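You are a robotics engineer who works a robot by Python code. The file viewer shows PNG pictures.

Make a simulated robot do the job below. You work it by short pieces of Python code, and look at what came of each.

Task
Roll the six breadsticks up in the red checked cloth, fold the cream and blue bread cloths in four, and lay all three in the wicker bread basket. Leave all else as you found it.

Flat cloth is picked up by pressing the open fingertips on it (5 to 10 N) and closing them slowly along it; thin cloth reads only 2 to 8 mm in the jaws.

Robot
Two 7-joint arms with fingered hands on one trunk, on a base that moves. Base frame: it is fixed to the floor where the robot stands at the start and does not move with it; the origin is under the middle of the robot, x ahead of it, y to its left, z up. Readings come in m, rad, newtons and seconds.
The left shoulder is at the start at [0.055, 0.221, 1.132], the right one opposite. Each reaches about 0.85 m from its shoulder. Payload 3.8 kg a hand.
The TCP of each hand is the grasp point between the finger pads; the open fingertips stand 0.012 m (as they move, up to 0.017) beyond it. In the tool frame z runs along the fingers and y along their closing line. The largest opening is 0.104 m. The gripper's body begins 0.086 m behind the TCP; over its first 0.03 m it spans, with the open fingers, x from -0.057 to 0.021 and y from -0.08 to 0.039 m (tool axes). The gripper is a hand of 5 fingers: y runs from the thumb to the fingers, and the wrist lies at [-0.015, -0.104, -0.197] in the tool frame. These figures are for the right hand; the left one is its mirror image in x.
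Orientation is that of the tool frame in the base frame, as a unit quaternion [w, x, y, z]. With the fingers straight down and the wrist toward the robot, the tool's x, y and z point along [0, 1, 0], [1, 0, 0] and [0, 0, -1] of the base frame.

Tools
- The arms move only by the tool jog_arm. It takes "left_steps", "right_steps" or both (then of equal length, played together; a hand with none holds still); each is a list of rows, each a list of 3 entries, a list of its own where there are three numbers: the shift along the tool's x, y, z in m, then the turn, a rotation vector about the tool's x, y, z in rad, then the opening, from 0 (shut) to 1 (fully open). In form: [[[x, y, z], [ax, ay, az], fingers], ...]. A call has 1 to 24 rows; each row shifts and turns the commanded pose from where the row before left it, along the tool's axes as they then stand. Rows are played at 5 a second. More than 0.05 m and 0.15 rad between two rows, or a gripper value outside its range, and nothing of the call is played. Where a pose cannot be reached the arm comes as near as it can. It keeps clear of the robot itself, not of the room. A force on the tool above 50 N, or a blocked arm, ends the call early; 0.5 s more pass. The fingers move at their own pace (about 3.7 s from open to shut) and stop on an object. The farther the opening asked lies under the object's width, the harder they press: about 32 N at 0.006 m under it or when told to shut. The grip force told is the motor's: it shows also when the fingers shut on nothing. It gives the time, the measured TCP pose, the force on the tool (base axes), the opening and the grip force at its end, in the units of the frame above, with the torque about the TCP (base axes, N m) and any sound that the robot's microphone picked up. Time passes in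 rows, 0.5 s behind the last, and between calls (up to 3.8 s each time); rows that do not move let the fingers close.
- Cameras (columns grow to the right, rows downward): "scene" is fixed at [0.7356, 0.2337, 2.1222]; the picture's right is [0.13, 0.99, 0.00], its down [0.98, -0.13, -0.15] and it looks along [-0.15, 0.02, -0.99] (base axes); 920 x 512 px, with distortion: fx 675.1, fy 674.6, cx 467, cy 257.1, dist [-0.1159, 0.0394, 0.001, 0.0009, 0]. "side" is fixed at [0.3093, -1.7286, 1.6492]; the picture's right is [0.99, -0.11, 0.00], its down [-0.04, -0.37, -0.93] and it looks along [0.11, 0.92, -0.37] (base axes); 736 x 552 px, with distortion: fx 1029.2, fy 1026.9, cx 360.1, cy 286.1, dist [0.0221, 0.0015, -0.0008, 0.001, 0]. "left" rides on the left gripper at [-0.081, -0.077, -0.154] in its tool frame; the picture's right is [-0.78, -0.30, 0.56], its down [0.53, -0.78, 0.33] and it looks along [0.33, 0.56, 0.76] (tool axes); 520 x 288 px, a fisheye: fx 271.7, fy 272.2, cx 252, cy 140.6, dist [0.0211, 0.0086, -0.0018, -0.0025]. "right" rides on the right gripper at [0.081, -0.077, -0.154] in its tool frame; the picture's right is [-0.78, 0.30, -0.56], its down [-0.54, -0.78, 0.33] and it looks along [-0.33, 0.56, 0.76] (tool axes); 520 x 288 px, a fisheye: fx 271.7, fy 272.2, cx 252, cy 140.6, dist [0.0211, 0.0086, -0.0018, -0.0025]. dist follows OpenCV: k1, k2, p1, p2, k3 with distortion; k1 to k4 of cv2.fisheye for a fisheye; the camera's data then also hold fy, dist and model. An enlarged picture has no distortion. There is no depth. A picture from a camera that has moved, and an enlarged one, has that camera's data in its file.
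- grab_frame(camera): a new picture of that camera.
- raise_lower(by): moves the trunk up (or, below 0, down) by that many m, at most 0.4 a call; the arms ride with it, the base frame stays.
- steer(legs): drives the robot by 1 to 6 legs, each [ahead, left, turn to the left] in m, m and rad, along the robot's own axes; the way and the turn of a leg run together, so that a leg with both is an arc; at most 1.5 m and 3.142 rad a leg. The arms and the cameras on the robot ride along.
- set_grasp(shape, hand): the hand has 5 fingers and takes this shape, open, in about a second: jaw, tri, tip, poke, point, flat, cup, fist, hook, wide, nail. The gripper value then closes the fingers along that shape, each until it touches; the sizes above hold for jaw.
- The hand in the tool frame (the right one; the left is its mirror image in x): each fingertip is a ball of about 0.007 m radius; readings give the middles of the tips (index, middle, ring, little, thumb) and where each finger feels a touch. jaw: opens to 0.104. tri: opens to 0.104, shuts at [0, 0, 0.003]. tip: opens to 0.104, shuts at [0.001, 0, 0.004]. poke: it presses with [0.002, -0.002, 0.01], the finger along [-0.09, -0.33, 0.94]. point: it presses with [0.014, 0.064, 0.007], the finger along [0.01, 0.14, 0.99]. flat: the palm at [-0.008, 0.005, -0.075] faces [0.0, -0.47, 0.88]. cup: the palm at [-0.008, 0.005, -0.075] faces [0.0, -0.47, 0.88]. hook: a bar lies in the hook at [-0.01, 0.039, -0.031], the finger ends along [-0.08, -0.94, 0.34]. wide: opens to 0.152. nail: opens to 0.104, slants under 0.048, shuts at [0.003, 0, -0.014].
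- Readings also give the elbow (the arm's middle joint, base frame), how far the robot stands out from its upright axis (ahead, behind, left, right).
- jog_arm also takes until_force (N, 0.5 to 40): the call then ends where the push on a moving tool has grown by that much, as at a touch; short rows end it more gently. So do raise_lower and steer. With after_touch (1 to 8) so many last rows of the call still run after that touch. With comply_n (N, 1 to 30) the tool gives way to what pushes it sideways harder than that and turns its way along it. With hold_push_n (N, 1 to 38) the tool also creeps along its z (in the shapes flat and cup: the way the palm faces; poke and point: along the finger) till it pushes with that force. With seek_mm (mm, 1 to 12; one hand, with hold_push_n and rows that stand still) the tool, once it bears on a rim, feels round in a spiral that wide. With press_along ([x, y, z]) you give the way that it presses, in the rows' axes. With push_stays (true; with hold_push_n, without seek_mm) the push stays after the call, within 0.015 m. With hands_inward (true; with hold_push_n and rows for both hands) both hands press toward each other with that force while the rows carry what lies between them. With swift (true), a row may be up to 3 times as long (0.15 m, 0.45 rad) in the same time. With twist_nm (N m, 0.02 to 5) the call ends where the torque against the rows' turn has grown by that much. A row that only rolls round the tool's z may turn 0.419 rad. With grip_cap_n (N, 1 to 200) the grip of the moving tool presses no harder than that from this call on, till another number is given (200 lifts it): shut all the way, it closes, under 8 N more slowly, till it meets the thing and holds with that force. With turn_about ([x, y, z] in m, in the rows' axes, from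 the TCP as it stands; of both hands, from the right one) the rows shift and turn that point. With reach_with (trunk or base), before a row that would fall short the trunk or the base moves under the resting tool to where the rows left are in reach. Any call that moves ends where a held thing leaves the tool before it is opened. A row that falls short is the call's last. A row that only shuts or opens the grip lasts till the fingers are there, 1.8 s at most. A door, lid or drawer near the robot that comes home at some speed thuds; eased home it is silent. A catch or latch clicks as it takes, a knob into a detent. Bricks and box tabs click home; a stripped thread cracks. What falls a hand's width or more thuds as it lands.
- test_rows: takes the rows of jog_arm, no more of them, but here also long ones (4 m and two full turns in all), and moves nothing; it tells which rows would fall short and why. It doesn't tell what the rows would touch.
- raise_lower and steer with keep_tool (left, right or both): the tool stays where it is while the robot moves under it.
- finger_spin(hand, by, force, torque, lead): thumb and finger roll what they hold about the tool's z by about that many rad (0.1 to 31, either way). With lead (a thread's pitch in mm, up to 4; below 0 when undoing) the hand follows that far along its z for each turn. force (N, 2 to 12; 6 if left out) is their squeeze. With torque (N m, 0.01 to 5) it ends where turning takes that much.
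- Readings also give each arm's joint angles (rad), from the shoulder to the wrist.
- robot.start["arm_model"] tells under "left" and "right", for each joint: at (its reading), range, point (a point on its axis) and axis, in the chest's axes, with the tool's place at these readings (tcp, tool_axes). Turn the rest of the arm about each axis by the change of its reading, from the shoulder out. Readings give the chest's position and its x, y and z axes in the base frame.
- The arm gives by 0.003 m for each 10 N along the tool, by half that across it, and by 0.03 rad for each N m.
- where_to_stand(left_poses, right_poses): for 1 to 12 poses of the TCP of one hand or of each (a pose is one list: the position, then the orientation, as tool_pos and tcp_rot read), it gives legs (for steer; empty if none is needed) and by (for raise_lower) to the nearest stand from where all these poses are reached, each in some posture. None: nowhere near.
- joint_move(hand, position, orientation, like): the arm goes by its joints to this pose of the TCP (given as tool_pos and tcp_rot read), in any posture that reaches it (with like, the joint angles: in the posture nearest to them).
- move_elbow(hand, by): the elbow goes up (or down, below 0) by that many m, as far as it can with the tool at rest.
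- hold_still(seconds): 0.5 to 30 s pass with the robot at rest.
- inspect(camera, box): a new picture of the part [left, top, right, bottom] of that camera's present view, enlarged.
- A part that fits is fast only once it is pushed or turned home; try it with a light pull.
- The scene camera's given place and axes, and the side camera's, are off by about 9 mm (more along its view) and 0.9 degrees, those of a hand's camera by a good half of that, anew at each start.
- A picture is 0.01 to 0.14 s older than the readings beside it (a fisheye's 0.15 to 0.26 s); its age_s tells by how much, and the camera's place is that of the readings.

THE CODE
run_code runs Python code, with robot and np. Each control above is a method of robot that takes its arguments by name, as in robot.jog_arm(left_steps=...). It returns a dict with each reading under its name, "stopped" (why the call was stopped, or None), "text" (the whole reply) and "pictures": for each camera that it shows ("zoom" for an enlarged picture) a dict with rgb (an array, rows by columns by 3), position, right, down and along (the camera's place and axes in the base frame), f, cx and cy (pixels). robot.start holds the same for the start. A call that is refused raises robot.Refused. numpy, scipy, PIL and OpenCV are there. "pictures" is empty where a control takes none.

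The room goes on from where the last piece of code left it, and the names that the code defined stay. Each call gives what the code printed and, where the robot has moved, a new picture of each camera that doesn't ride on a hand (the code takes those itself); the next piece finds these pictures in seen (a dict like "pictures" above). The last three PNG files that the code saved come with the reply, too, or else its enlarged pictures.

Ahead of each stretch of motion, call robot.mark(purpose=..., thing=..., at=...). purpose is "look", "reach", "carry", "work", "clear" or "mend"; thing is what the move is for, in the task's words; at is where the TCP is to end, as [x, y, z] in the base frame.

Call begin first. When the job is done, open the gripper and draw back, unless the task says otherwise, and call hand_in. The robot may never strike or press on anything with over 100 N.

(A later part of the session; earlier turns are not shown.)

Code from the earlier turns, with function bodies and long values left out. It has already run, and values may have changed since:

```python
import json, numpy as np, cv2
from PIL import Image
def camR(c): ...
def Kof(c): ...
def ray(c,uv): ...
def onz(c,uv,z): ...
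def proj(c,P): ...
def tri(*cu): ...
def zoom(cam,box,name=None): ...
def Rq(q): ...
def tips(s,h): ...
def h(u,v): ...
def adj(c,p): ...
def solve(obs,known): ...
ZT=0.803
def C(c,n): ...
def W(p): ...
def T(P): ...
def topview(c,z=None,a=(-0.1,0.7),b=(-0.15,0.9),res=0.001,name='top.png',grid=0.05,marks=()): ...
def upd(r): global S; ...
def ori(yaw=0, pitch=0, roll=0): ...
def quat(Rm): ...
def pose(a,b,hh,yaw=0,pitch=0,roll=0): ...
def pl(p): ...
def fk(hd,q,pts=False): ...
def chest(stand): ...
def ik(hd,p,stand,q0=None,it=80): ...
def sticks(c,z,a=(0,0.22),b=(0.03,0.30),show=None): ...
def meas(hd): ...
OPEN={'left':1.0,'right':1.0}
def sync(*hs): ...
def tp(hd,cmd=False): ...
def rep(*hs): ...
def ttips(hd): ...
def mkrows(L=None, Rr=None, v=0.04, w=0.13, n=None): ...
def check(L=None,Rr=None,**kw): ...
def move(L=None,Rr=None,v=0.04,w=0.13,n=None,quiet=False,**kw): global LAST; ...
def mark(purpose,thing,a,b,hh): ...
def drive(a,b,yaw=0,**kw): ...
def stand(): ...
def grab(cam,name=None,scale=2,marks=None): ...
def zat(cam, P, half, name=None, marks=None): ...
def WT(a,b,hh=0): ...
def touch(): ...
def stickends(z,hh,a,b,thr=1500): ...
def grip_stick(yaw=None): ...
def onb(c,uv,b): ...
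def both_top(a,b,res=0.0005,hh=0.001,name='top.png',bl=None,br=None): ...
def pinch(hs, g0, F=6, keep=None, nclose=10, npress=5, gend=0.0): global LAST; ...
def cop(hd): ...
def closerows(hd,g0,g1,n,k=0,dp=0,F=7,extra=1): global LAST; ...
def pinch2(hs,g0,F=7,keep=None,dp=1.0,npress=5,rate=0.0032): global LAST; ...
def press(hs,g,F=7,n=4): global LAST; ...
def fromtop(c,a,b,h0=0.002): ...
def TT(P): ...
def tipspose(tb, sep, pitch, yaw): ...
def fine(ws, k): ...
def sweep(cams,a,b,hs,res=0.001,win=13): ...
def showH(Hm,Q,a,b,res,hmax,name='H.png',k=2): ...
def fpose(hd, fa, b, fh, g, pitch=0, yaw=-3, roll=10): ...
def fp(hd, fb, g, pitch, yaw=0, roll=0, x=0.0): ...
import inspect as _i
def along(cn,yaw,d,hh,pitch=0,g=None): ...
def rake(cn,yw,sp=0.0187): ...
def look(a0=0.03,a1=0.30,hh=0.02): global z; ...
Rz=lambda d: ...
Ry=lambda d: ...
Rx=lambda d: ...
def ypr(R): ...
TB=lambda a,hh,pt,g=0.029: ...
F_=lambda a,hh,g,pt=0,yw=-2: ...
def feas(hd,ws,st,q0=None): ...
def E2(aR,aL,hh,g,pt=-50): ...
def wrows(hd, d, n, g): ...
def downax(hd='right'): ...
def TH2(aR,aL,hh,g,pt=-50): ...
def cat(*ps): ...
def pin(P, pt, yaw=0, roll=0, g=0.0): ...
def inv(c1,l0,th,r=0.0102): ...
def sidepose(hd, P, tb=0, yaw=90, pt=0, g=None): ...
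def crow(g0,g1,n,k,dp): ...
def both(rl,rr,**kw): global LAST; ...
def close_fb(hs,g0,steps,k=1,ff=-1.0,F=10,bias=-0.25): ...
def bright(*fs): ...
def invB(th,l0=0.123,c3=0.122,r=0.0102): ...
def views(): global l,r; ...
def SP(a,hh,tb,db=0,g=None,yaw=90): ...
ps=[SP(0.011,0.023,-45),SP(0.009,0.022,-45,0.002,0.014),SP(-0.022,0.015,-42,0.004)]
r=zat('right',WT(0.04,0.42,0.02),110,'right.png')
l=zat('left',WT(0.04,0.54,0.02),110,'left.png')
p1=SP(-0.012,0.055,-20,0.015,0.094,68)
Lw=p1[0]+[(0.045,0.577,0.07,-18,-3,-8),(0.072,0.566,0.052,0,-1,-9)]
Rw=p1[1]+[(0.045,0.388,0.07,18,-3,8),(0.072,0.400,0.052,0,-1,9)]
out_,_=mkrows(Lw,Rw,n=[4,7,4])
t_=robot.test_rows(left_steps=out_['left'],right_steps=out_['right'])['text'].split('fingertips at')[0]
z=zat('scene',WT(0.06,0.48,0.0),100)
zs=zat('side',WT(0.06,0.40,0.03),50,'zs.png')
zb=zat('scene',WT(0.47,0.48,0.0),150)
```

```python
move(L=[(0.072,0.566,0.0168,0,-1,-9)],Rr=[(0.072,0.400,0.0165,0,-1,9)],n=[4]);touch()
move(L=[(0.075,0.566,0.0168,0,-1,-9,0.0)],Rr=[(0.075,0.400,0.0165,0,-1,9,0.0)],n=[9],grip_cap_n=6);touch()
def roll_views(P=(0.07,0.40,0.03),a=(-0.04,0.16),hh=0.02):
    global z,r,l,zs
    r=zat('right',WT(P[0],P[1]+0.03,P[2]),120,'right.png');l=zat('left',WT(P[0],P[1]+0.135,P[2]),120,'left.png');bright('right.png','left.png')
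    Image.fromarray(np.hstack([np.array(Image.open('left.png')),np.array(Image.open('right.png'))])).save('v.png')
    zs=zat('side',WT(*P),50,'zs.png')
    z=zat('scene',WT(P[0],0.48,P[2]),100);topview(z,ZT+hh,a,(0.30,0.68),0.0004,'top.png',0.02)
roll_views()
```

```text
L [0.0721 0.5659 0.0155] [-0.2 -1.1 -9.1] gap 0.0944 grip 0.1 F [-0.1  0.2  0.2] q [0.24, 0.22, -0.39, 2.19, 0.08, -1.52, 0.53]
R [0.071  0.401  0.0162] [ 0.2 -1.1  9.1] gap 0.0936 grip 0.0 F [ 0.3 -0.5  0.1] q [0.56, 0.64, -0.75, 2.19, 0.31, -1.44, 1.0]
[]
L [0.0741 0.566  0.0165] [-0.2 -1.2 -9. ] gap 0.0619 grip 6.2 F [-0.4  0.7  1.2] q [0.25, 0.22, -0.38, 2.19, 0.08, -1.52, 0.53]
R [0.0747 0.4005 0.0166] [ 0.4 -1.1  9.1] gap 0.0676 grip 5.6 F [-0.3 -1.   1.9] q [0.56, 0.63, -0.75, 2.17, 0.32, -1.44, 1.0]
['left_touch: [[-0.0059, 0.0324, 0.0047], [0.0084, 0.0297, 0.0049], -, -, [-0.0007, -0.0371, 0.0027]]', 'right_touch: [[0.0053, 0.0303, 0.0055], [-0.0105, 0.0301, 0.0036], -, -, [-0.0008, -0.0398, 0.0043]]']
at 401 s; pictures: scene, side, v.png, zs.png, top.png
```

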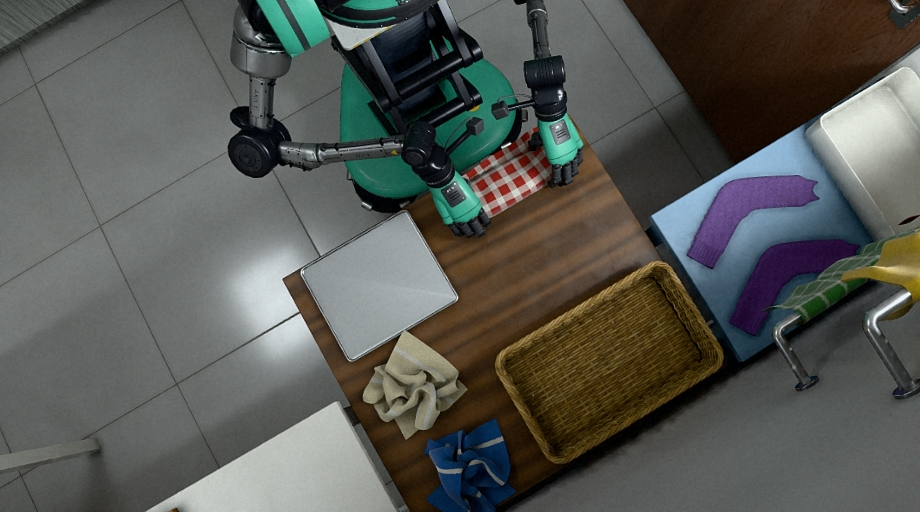

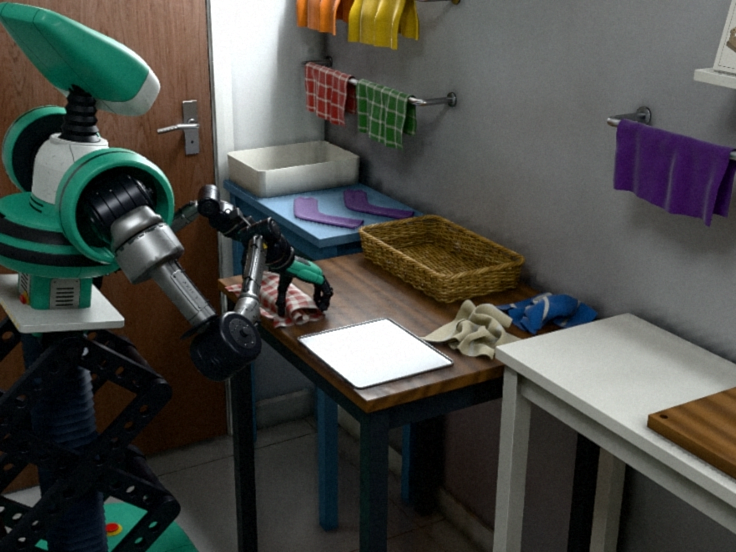

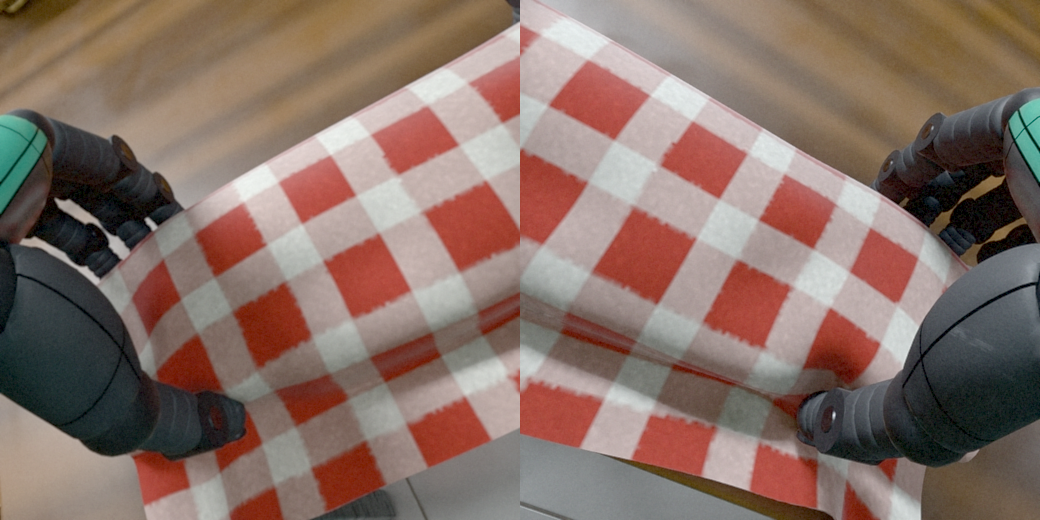

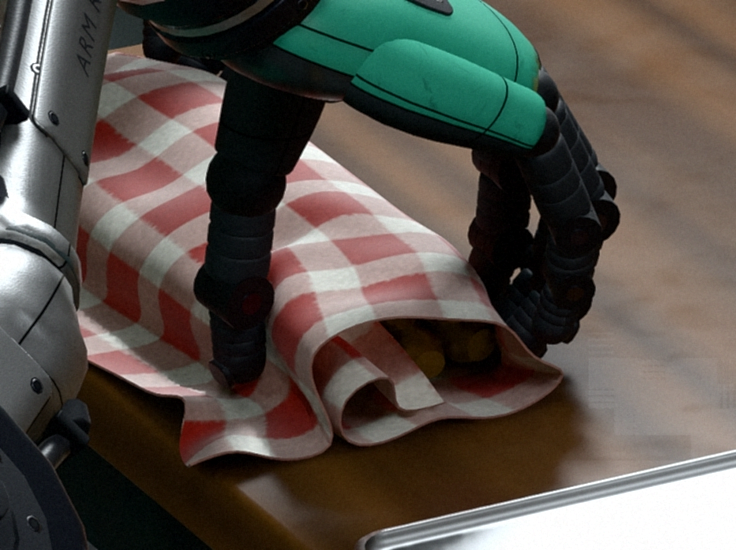

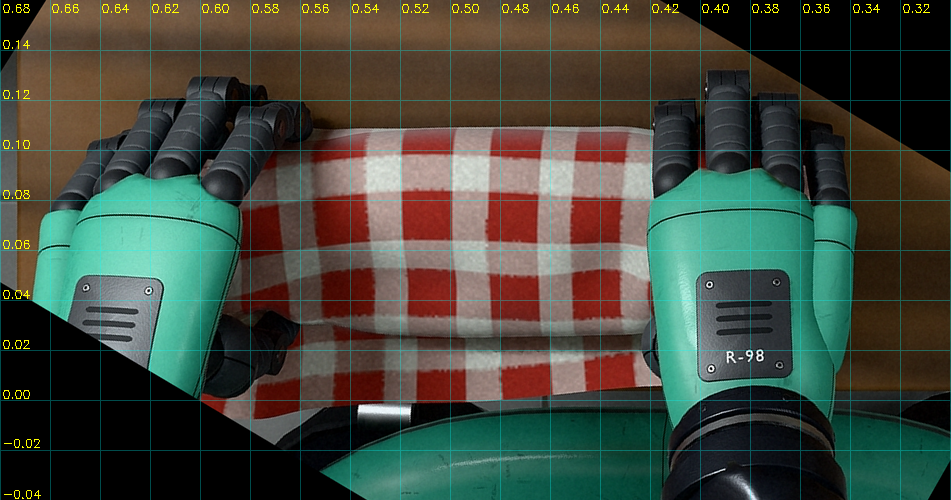

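```python
mark('carry','rolled breadsticks',0.46,0.387,0.035)
move(L=[(0.078,0.566,0.028,0,-1,-9),(0.085,0.566,0.048,0,-3,-9)],Rr=[(0.078,0.400,0.028,0,-1,9),(0.085,0.400,0.048,0,-3,9)],n=[4,4],grip_cap_n=8);touch()
roll_views((0.08,0.40,0.045),hh=0.05)
```

```text
L [0.085  0.5665 0.0461] [-0.3 -3.1 -8.7] gap 0.0307 grip 4.0 F [-0.1  0.4 -0.2] q [0.32, 0.21, -0.38, 2.2, 0.08, -1.57, 0.52]
R [0.0836 0.4004 0.0479] [ 0.1 -2.9  9.2] gap 0.0304 grip 8.0 F [ 0.2 -0.1  0. ] q [0.62, 0.61, -0.72, 2.2, 0.34, -1.5, 0.99]
[]
at 404 s; pictures: scene, side, v.png, zs.png, top.png
```

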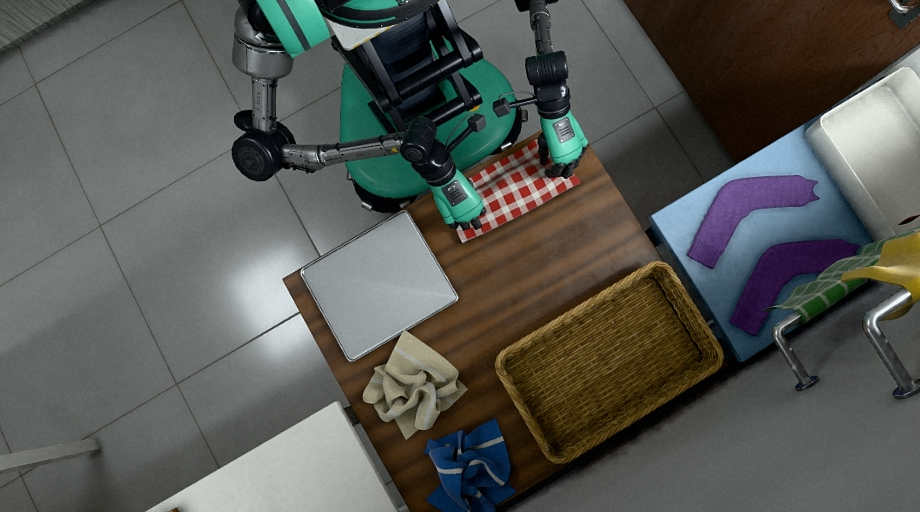

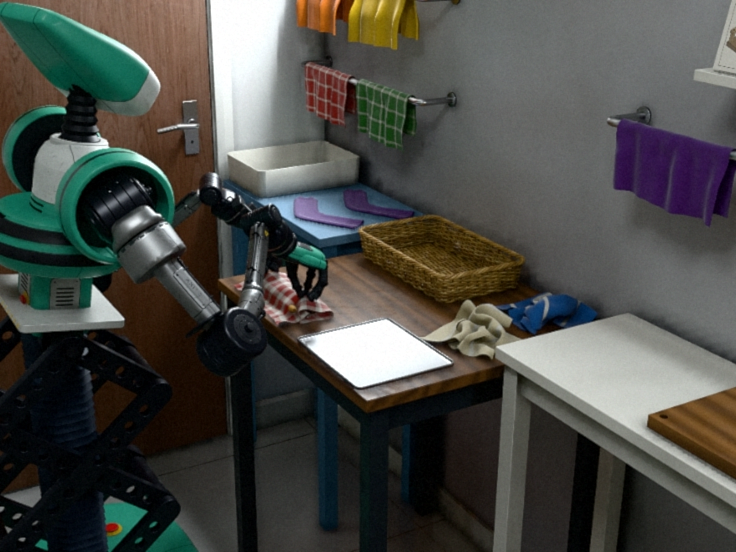

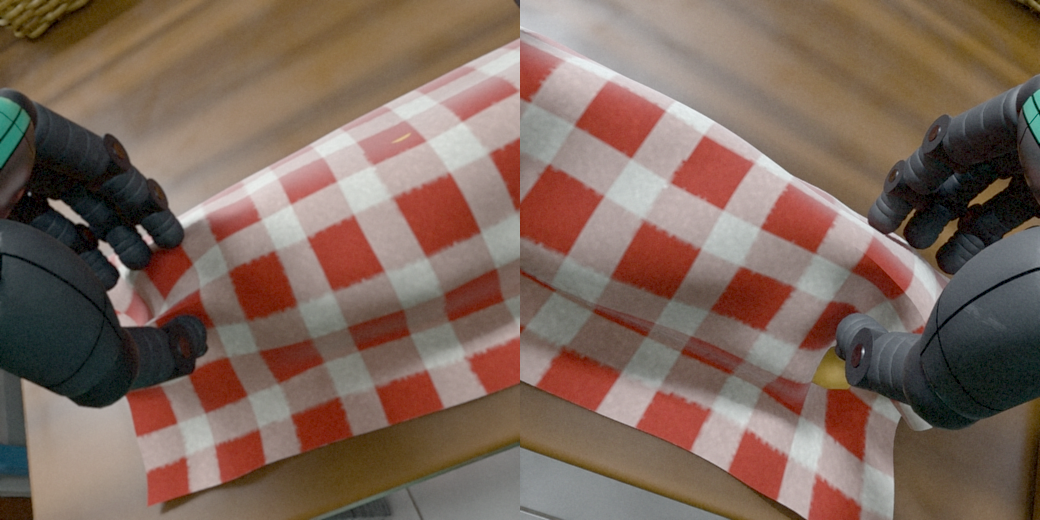

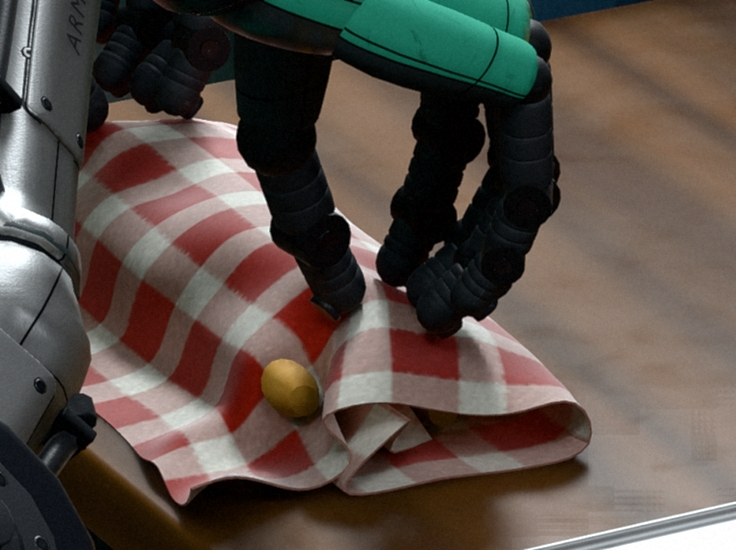

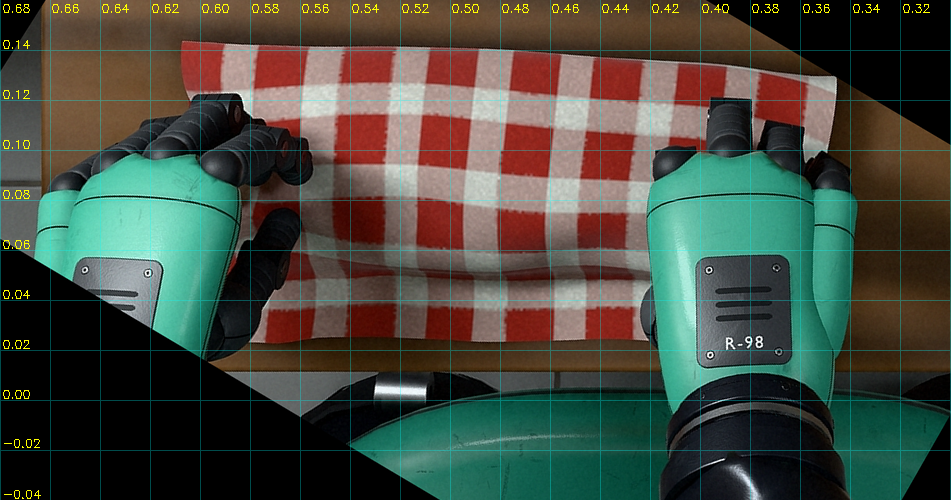

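```python
r_=robot.grab_frame(camera='right');print(r_['text'][:1200])
r=zat('right',WT(0.06,0.40,0.02),60,'right.png');l=zat('left',WT(0.07,0.56,0.02),70,'left.png');bright('right.png','left.png')
Image.fromarray(np.hstack([np.array(Image.open('left.png')),np.array(Image.open('right.png'))])).save('v.png')
zs=zat('side',WT(0.07,0.38,0.02),35,'zs.png');bright('zs.png')
z=zat('scene',WT(0.07,0.48,0.02),100);topview(z,ZT+0.015,(-0.02,0.17),(0.30,0.68),0.0004,'top.png',0.02)
```

```text
taken
at 408 s; pictures: v.png, zs.png, top.png
```

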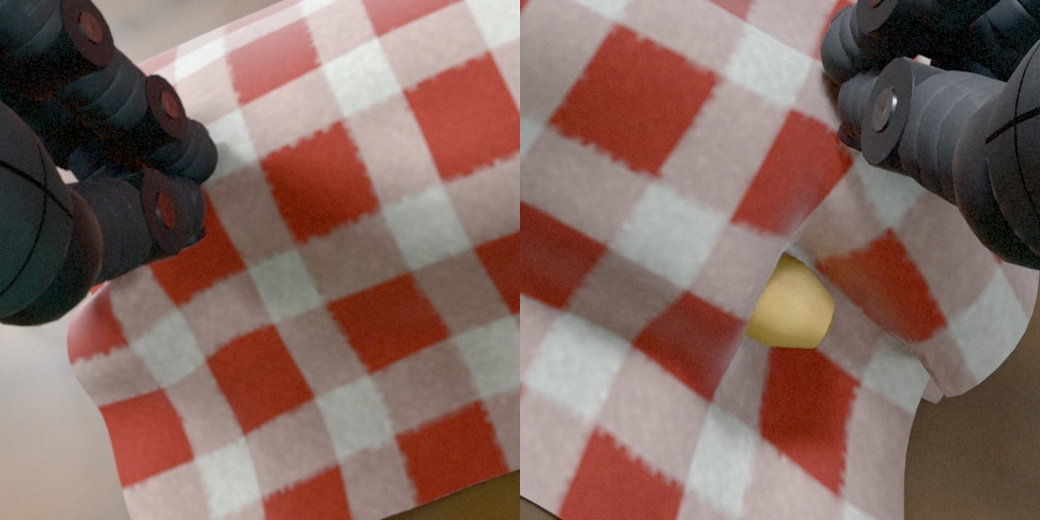

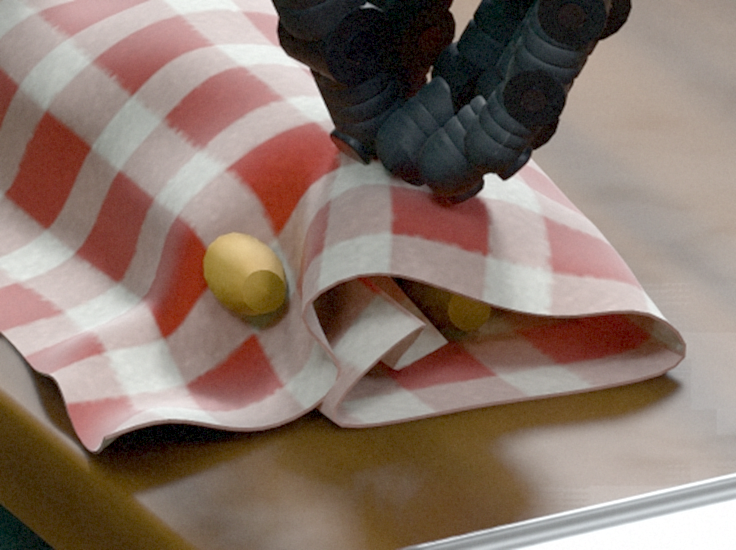

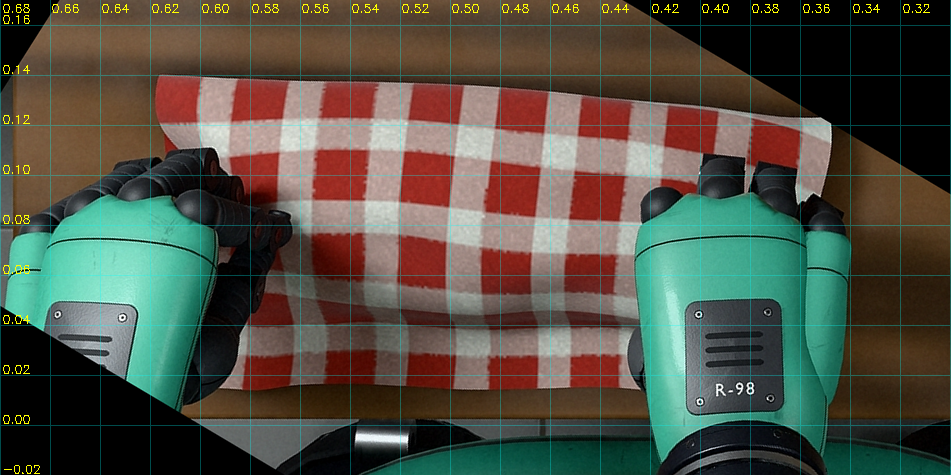

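```python
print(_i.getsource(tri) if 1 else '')
P=tri((zs,(263,290)),(r,(293,333)));print(P if not isinstance(P,tuple) else P)
try: print(TT(P))
except Exception as e: print(e)
r0=zat('right',WT(0.08,0.45,0.02),140);l0=zat('left',WT(0.08,0.52,0.02),140)
Hm,Q=sweep([r0,l0,z],(0.0,0.15),(0.42,0.56),np.arange(0,0.055,0.001))
aa=np.arange(0.15,0.0,-0.001)
for j in (20,70,120):
    print(round(0.56-j*0.001,3),[(round(a_,3),int(round(1000*np.median(Hm[i,j-8:j+8])))) for i,a_ in enumerate(aa[:len(Hm)]) if i%6==0])
```

```text
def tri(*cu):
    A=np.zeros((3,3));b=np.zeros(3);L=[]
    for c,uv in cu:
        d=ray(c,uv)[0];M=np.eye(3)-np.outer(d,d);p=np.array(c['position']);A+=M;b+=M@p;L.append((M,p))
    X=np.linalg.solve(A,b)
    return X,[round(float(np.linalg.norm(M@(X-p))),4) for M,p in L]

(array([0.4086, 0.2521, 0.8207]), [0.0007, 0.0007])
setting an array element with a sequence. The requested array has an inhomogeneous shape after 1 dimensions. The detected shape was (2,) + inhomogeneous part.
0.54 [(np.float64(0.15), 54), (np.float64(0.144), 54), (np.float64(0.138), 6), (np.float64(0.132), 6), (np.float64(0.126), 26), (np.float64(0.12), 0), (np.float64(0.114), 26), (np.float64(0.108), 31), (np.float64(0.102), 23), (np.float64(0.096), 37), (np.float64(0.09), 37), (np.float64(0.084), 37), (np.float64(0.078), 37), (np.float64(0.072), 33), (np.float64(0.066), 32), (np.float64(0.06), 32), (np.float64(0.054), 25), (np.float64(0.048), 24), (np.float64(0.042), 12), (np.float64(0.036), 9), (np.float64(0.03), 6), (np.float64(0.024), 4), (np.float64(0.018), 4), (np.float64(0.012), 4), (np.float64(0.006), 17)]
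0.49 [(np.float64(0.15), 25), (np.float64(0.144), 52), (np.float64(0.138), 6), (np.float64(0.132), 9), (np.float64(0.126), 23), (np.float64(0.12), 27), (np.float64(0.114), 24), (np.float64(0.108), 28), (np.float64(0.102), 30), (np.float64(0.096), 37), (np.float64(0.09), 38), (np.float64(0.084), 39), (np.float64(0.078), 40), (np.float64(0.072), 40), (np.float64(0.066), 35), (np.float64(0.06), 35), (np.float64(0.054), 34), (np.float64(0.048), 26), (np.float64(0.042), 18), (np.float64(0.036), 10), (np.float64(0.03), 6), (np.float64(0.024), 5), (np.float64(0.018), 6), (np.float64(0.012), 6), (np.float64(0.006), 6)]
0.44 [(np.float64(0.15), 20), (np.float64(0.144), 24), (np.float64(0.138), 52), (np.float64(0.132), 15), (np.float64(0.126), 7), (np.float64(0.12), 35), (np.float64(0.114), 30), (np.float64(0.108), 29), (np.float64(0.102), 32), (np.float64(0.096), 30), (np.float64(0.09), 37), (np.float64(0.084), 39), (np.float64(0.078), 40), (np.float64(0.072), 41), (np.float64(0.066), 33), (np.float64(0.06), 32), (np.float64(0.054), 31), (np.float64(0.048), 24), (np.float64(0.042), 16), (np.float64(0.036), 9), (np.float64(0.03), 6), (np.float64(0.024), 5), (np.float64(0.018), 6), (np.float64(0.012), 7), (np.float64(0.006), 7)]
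at 410 s; pictures: 811_zoom.png, 813_zoom.png
```

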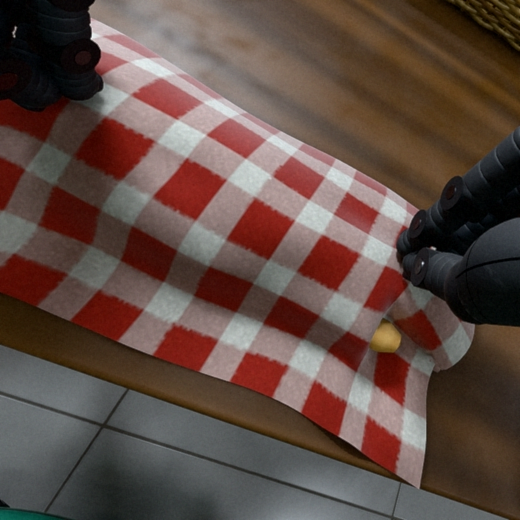

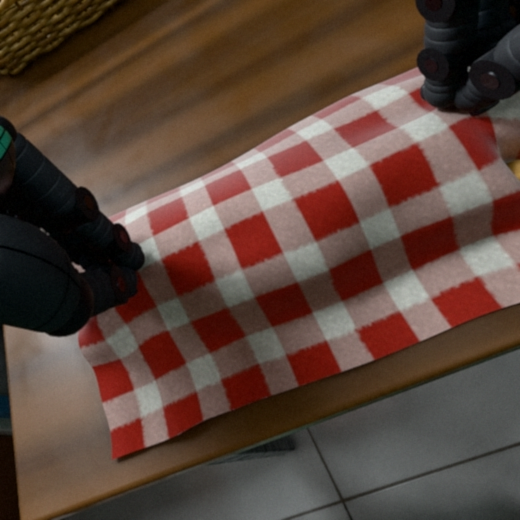

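```python
Pt=T(P[0])-[0,0,ZT];print(Pt)
sync()
mark('mend','breadstick',0.075,0.40,0.03)
TBr=lambda a,b,hh,g=0.045,pt=-24:tipspose((a,b,hh),g+0.014,pt,0)
a_t=Pt[0]+0.0005
Lw=[(0.075,0.58,0.07,0,-10,-6,0.045),(0.04,0.60,0.075,0,-22,0),(0.02,0.60,0.07,0,-28,0)]
Rw=[(0.082,0.385,0.066,0,-10,5,0.045),TBr(a_t-0.002,0.368,0.042),TBr(a_t,0.371,Pt[2])]
check(L=Lw,Rr=Rw,n=[2,5,3])
```

```text
[0.0493 0.3908 0.0177]
10 rows: left hand would fall short: row 8, 9, 10 (row 8: joint 4 at its end (1 is at the shoulder); short by 0.009 m and 0.035 rad; the last pose is in reach with the trunk moved by 0.05 m; with reach_with the robot looks for a place from which the rows are in reach)
left
at 410 s; pictures: scene, side
```

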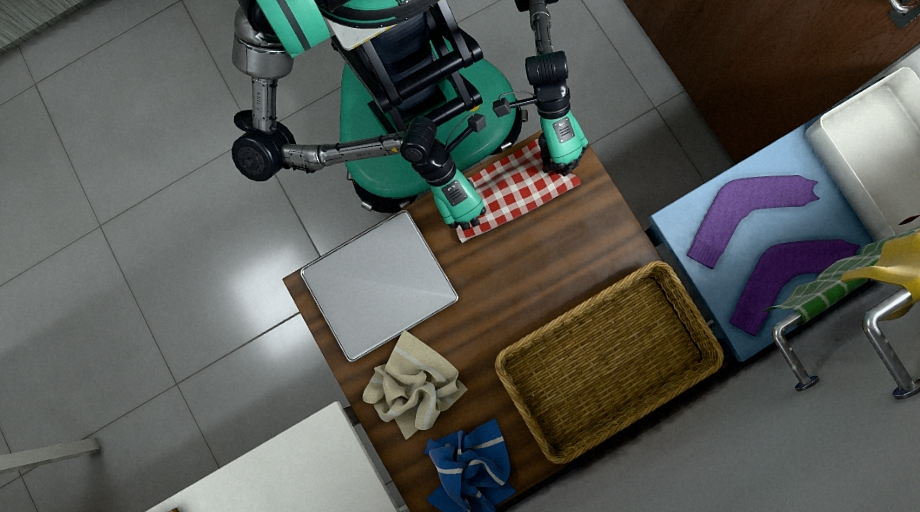

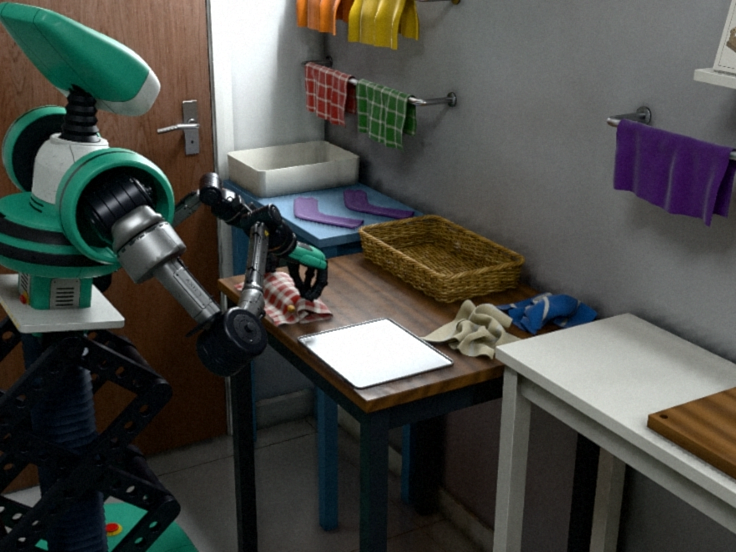

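```python
rep()
```

```text
L [0.085  0.5665 0.0461] [-0.3 -3.1 -8.7] gap 0.0307 grip 4.0 F [-0.1  0.4 -0.2] q [0.32, 0.21, -0.38, 2.2, 0.08, -1.57, 0.52]
R [0.0836 0.4004 0.0479] [ 0.1 -2.9  9.2] gap 0.0304 grip 8.0 F [ 0.2 -0.1  0. ] q [0.62, 0.61, -0.72, 2.2, 0.34, -1.5, 0.99]
at 410 s; pictures: none, as the robot has not moved
```

```python
roll_views()
c=grab('scene');Image.fromarray(c['rgb']).save('scene.png')
print(OPEN, Rw, Lw)
```

```text
{'left': 0.0, 'right': 0.0} [(0.082, 0.385, 0.066, 0, -10, 5, 0.045), (np.float64(0.07349471180862874), np.float64(0.368), np.float64(0.05673936734366391), 0, -24, 0, 0.045), (np.float64(0.07549471180862874), np.float64(0.371), np.float64(0.03247903880492889), 0, -24, 0, 0.045)] [(0.075, 0.58, 0.07, 0, -10, -6, 0.045), (0.04, 0.6, 0.075, 0, -22, 0), (0.02, 0.6, 0.07, 0, -28, 0)]
at 410 s; pictures: zs.png, top.png, scene.png
```

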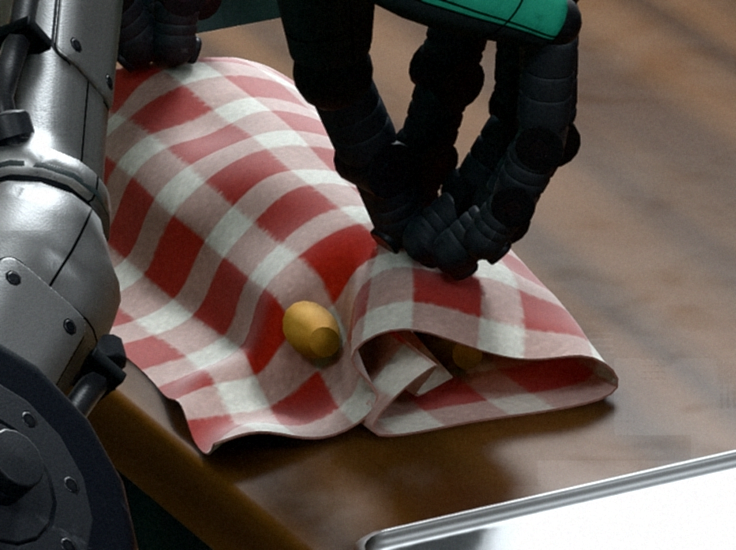

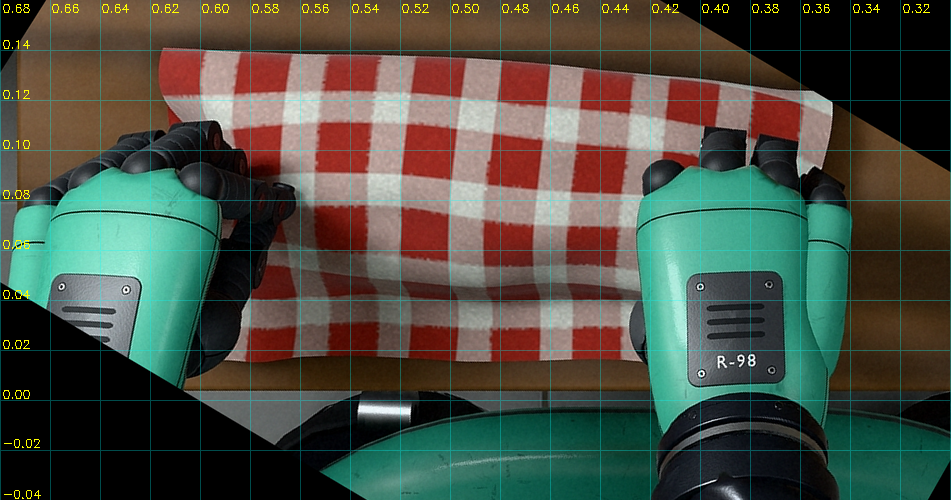

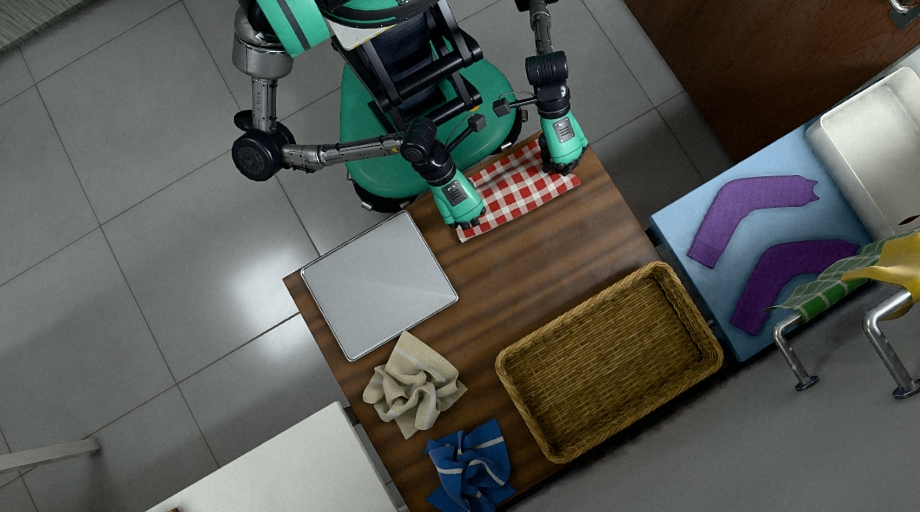

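View /tmp/v.png

```text
The path /tmp/v.png does not exist. Please provide a valid path.
```

```python
import os;print(os.getcwd())
Image.open('v.png').save('v2.png')
print(stand())
```

```text
/workdir/runs/start0
(np.float64(-0.39249060166181154), np.float64(0.47552413612981803), np.float64(0.1620492126439478), 0.00039999999999995595)
at 410 s; pictures: v2.png
```

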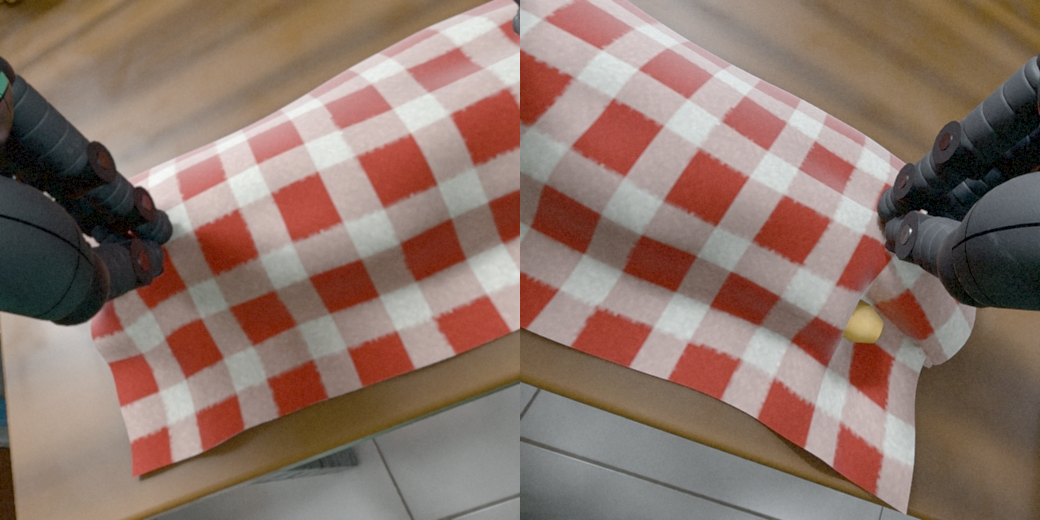

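```python
mark('mend','breadstick tip sticking out of the red checked cloth',0.075,0.371,0.032)
Lw=[(0.08,0.58,0.066,0,-6,-7,0.045),(0.072,0.595,0.075,0,-12,-3),(0.068,0.60,0.075,0,-15,0)]
check(Lw,Rw,n=[4,4,3])
move(Lw,Rw,n=[4,4,3]);print(ttips('right'));touch()
roll_views((0.05,0.39,0.02))
Image.open('v.png').save('v2.png')
```

```text
11 rows: every row is in reach
left 
L [0.0675 0.5999 0.0757] [  0.2 -15.2  -0.3] gap 0.0455 grip 0.0 F [ 0.4  0.1 -0.2] q [0.21, 0.33, -0.42, 2.4, -0.12, -1.5, 0.54]
R [0.0765 0.3711 0.0322] [  0.1 -24.2  -0.1] gap 0.0442 grip 0.1 F [ 0.1 -0.4 -0.2] q [0.45, 0.77, -0.9, 2.32, -0.24, -1.31, 1.15]
[[0.1046 0.3775 0.0417]
 [0.105  0.3607 0.041 ]
 [0.104  0.343  0.0444]
 [0.1009 0.3266 0.0561]
 [0.0499 0.3705 0.0179]]
[]
at 413 s; pictures: scene, side, zs.png, top.png, v2.png
```

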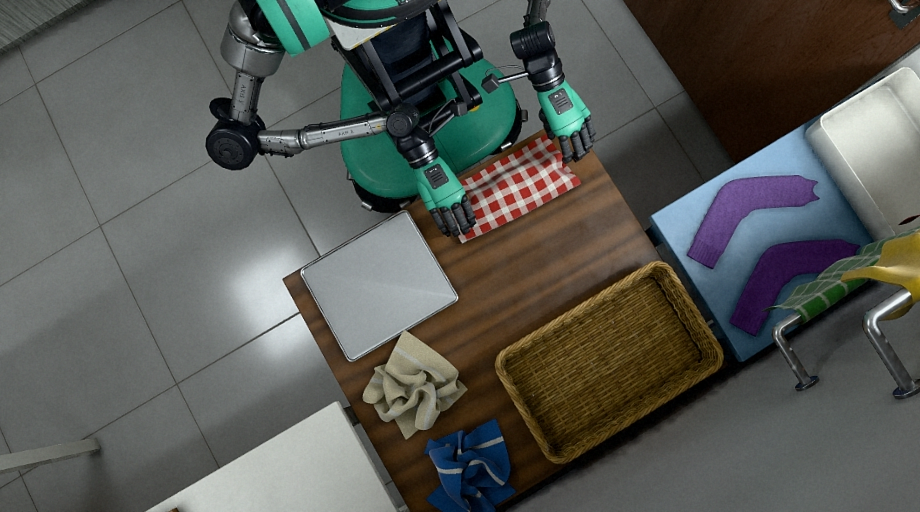

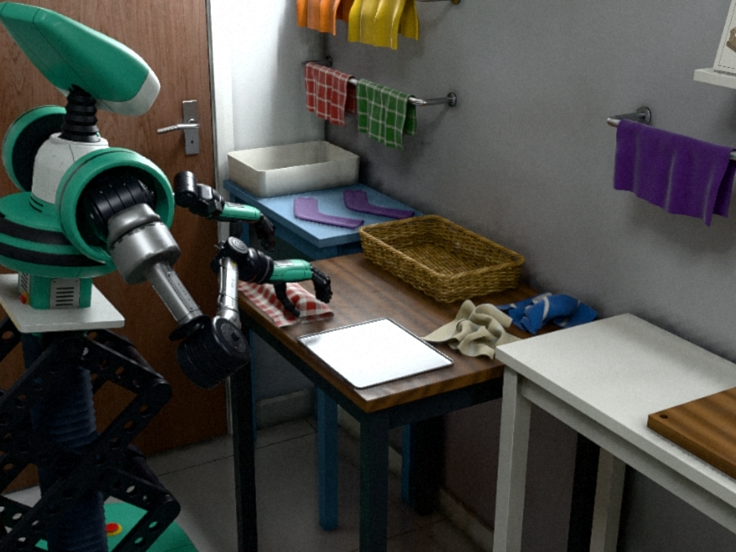

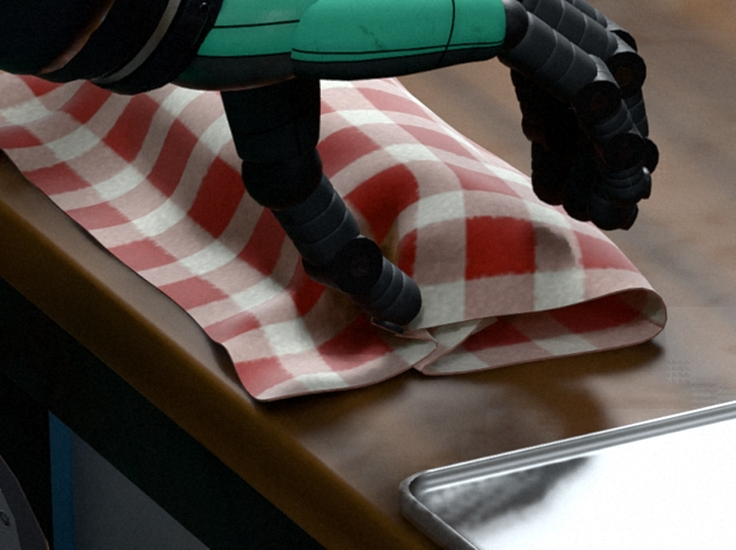

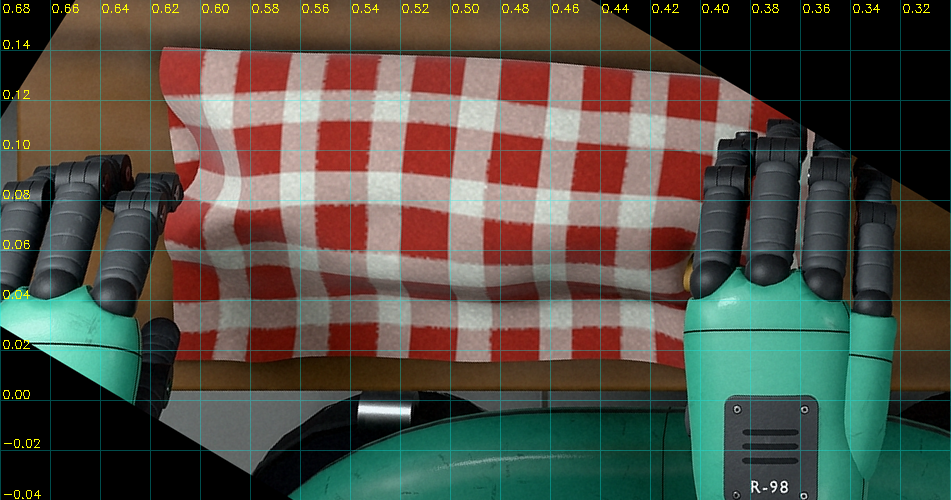

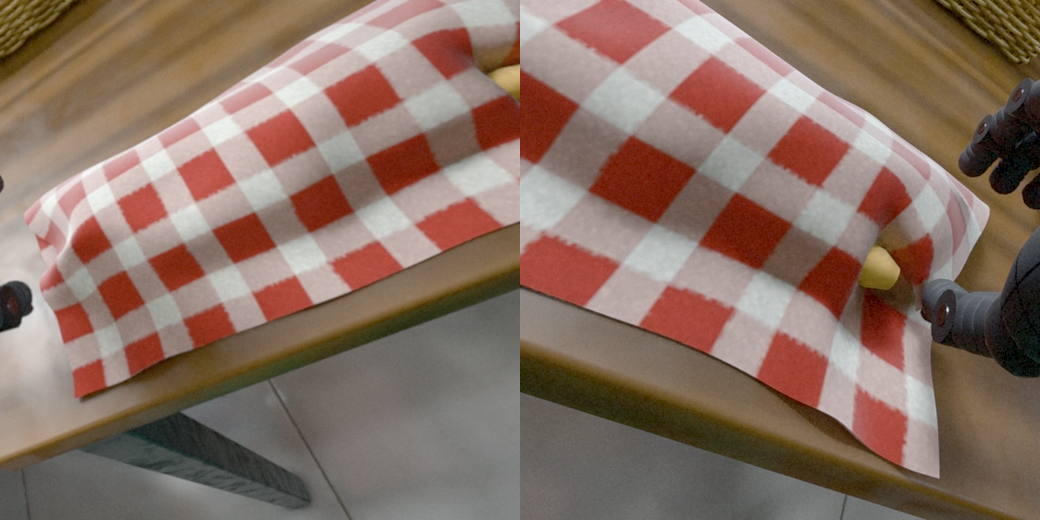

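```python
mark('mend','breadstick tip sticking out of the red checked cloth',0.075,0.402,0.032)
move(Rr=[TBr(0.0495,0.402,0.0177)],n=[8],until_force=5);print(ttips('right')[4]);touch()
roll_views((0.05,0.40,0.02))
Image.open('v.png').save('v2.png')
```

```text
R [0.076  0.4018 0.0324] [  0.2 -24.2  -0.2] gap 0.0437 grip 0.1 F [ 0.1 -0.5  0. ] q [0.48, 0.65, -0.94, 2.28, -0.3, -1.37, 1.12]
[0.0501 0.4015 0.0178]
['right_touch: [-, -, -, -, [0.0074, -0.0298, 0.0041]]']
at 415 s; pictures: scene, side, zs.png, top.png, v2.png
```

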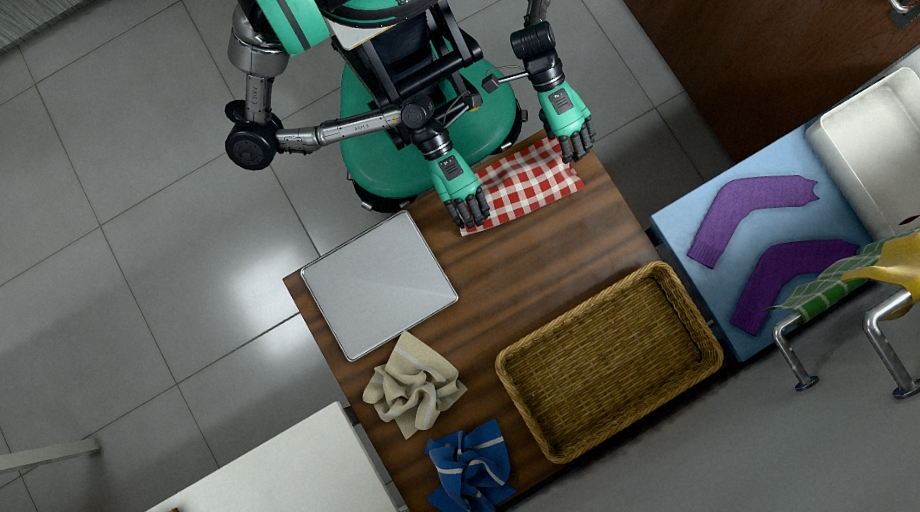

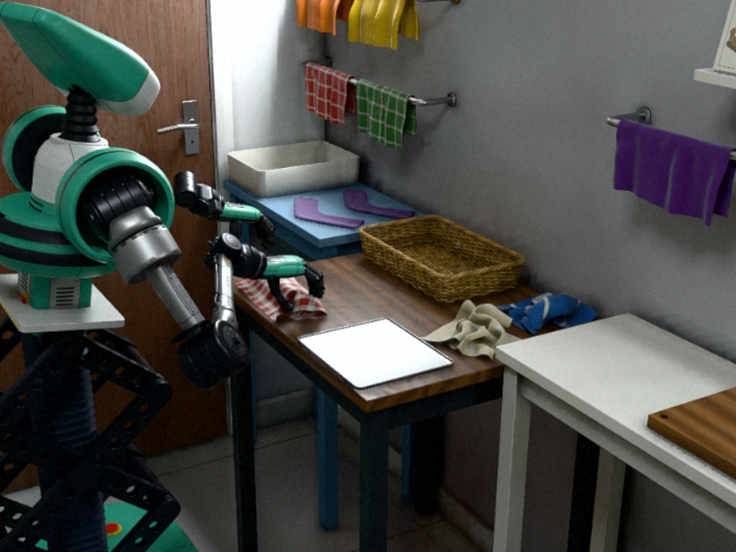

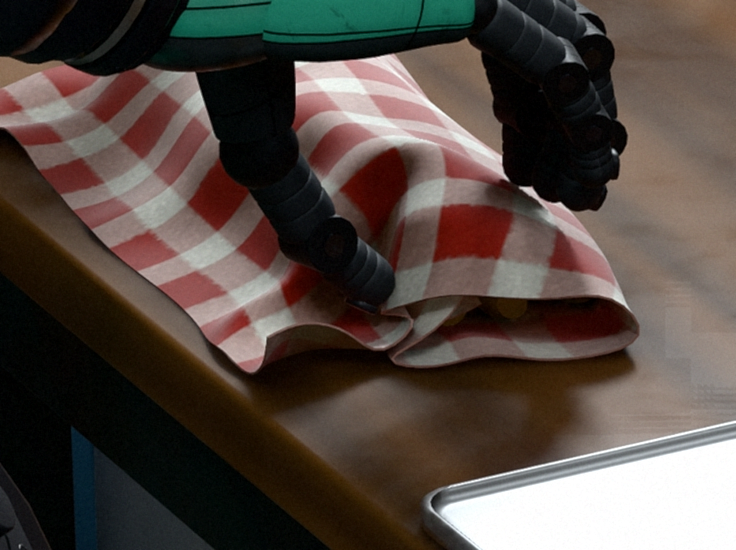

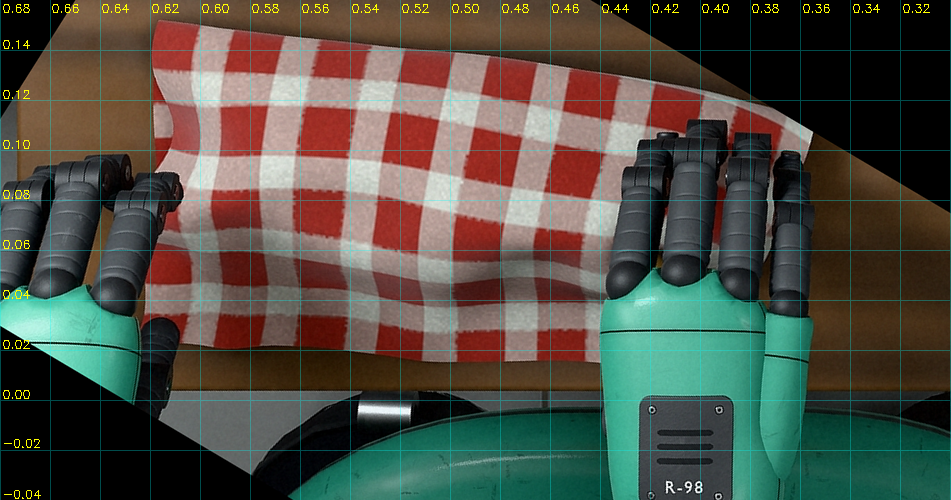

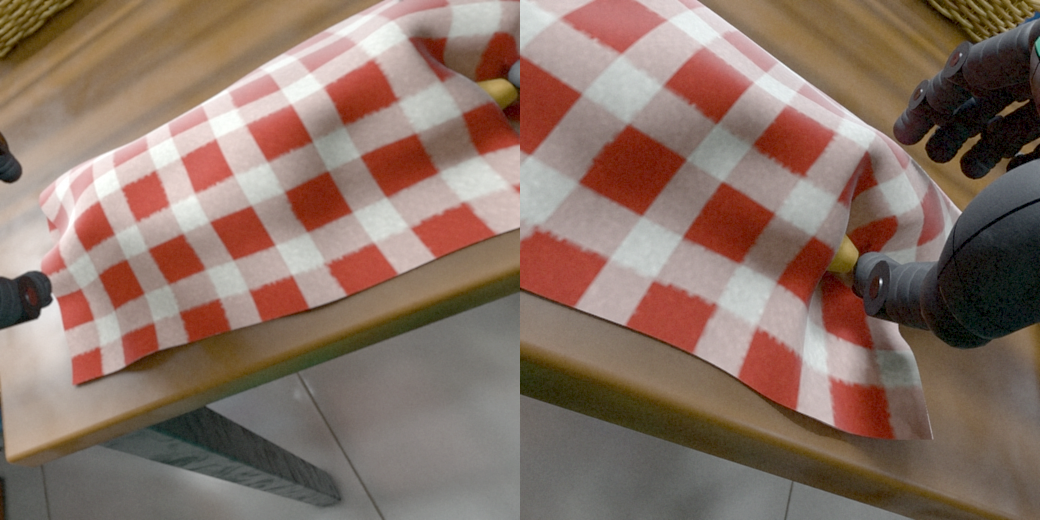

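```python
r=zat('right',WT(0.04,0.39,0.012),80,'right.png');bright('right.png')
topview(r,ZT+0.006,(-0.01,0.13),(0.33,0.47),0.0002,'top.png',0.01);bright('top.png')
zs=zat('side',WT(0.05,0.39,0.015),40,'zs.png');bright('zs.png')
for yw in (-60,-75,-90):
    ws=[tipspose((0.05,0.399,0.019),0.045,-20,yw*0.6),tipspose((0.05,0.399,0.019),0.028,0,yw),tipspose((0.05,0.399,0.019),0.026,22,yw),tipspose((0.05,0.425,0.019),0.05,12,yw)]
    print(yw);check(Rr=ws)
```

```text
-60
16 rows: right hand would fall short: row 11, 12, 13 (row 11: the arm would meet the robot's body; short by 0.001 m and 0.105 rad; another posture of the arm reaches the last pose; with reach_with the robot looks for a place from which the rows are in reach)
right 
-75
19 rows: right hand would fall short: row 11, 12, 13, 14, 15, 16 (row 11: the arm would meet the robot's body; short by 0.002 m and 0.105 rad; another posture of the arm reaches the last pose; with reach_with the robot looks for a place from which the rows are in reach)
right 
-90
20 rows: right hand would fall short: row 10, 11, 12, 13, 14, 15, 16, 17 (row 10: the arm would meet the robot's body; short by 0.001 m and 0.052 rad; another posture of the arm reaches the last pose; with reach_with the robot looks for a place from which the rows are in reach)
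right
at 415 s; pictures: scene, side, right.png, top.png, zs.png
```

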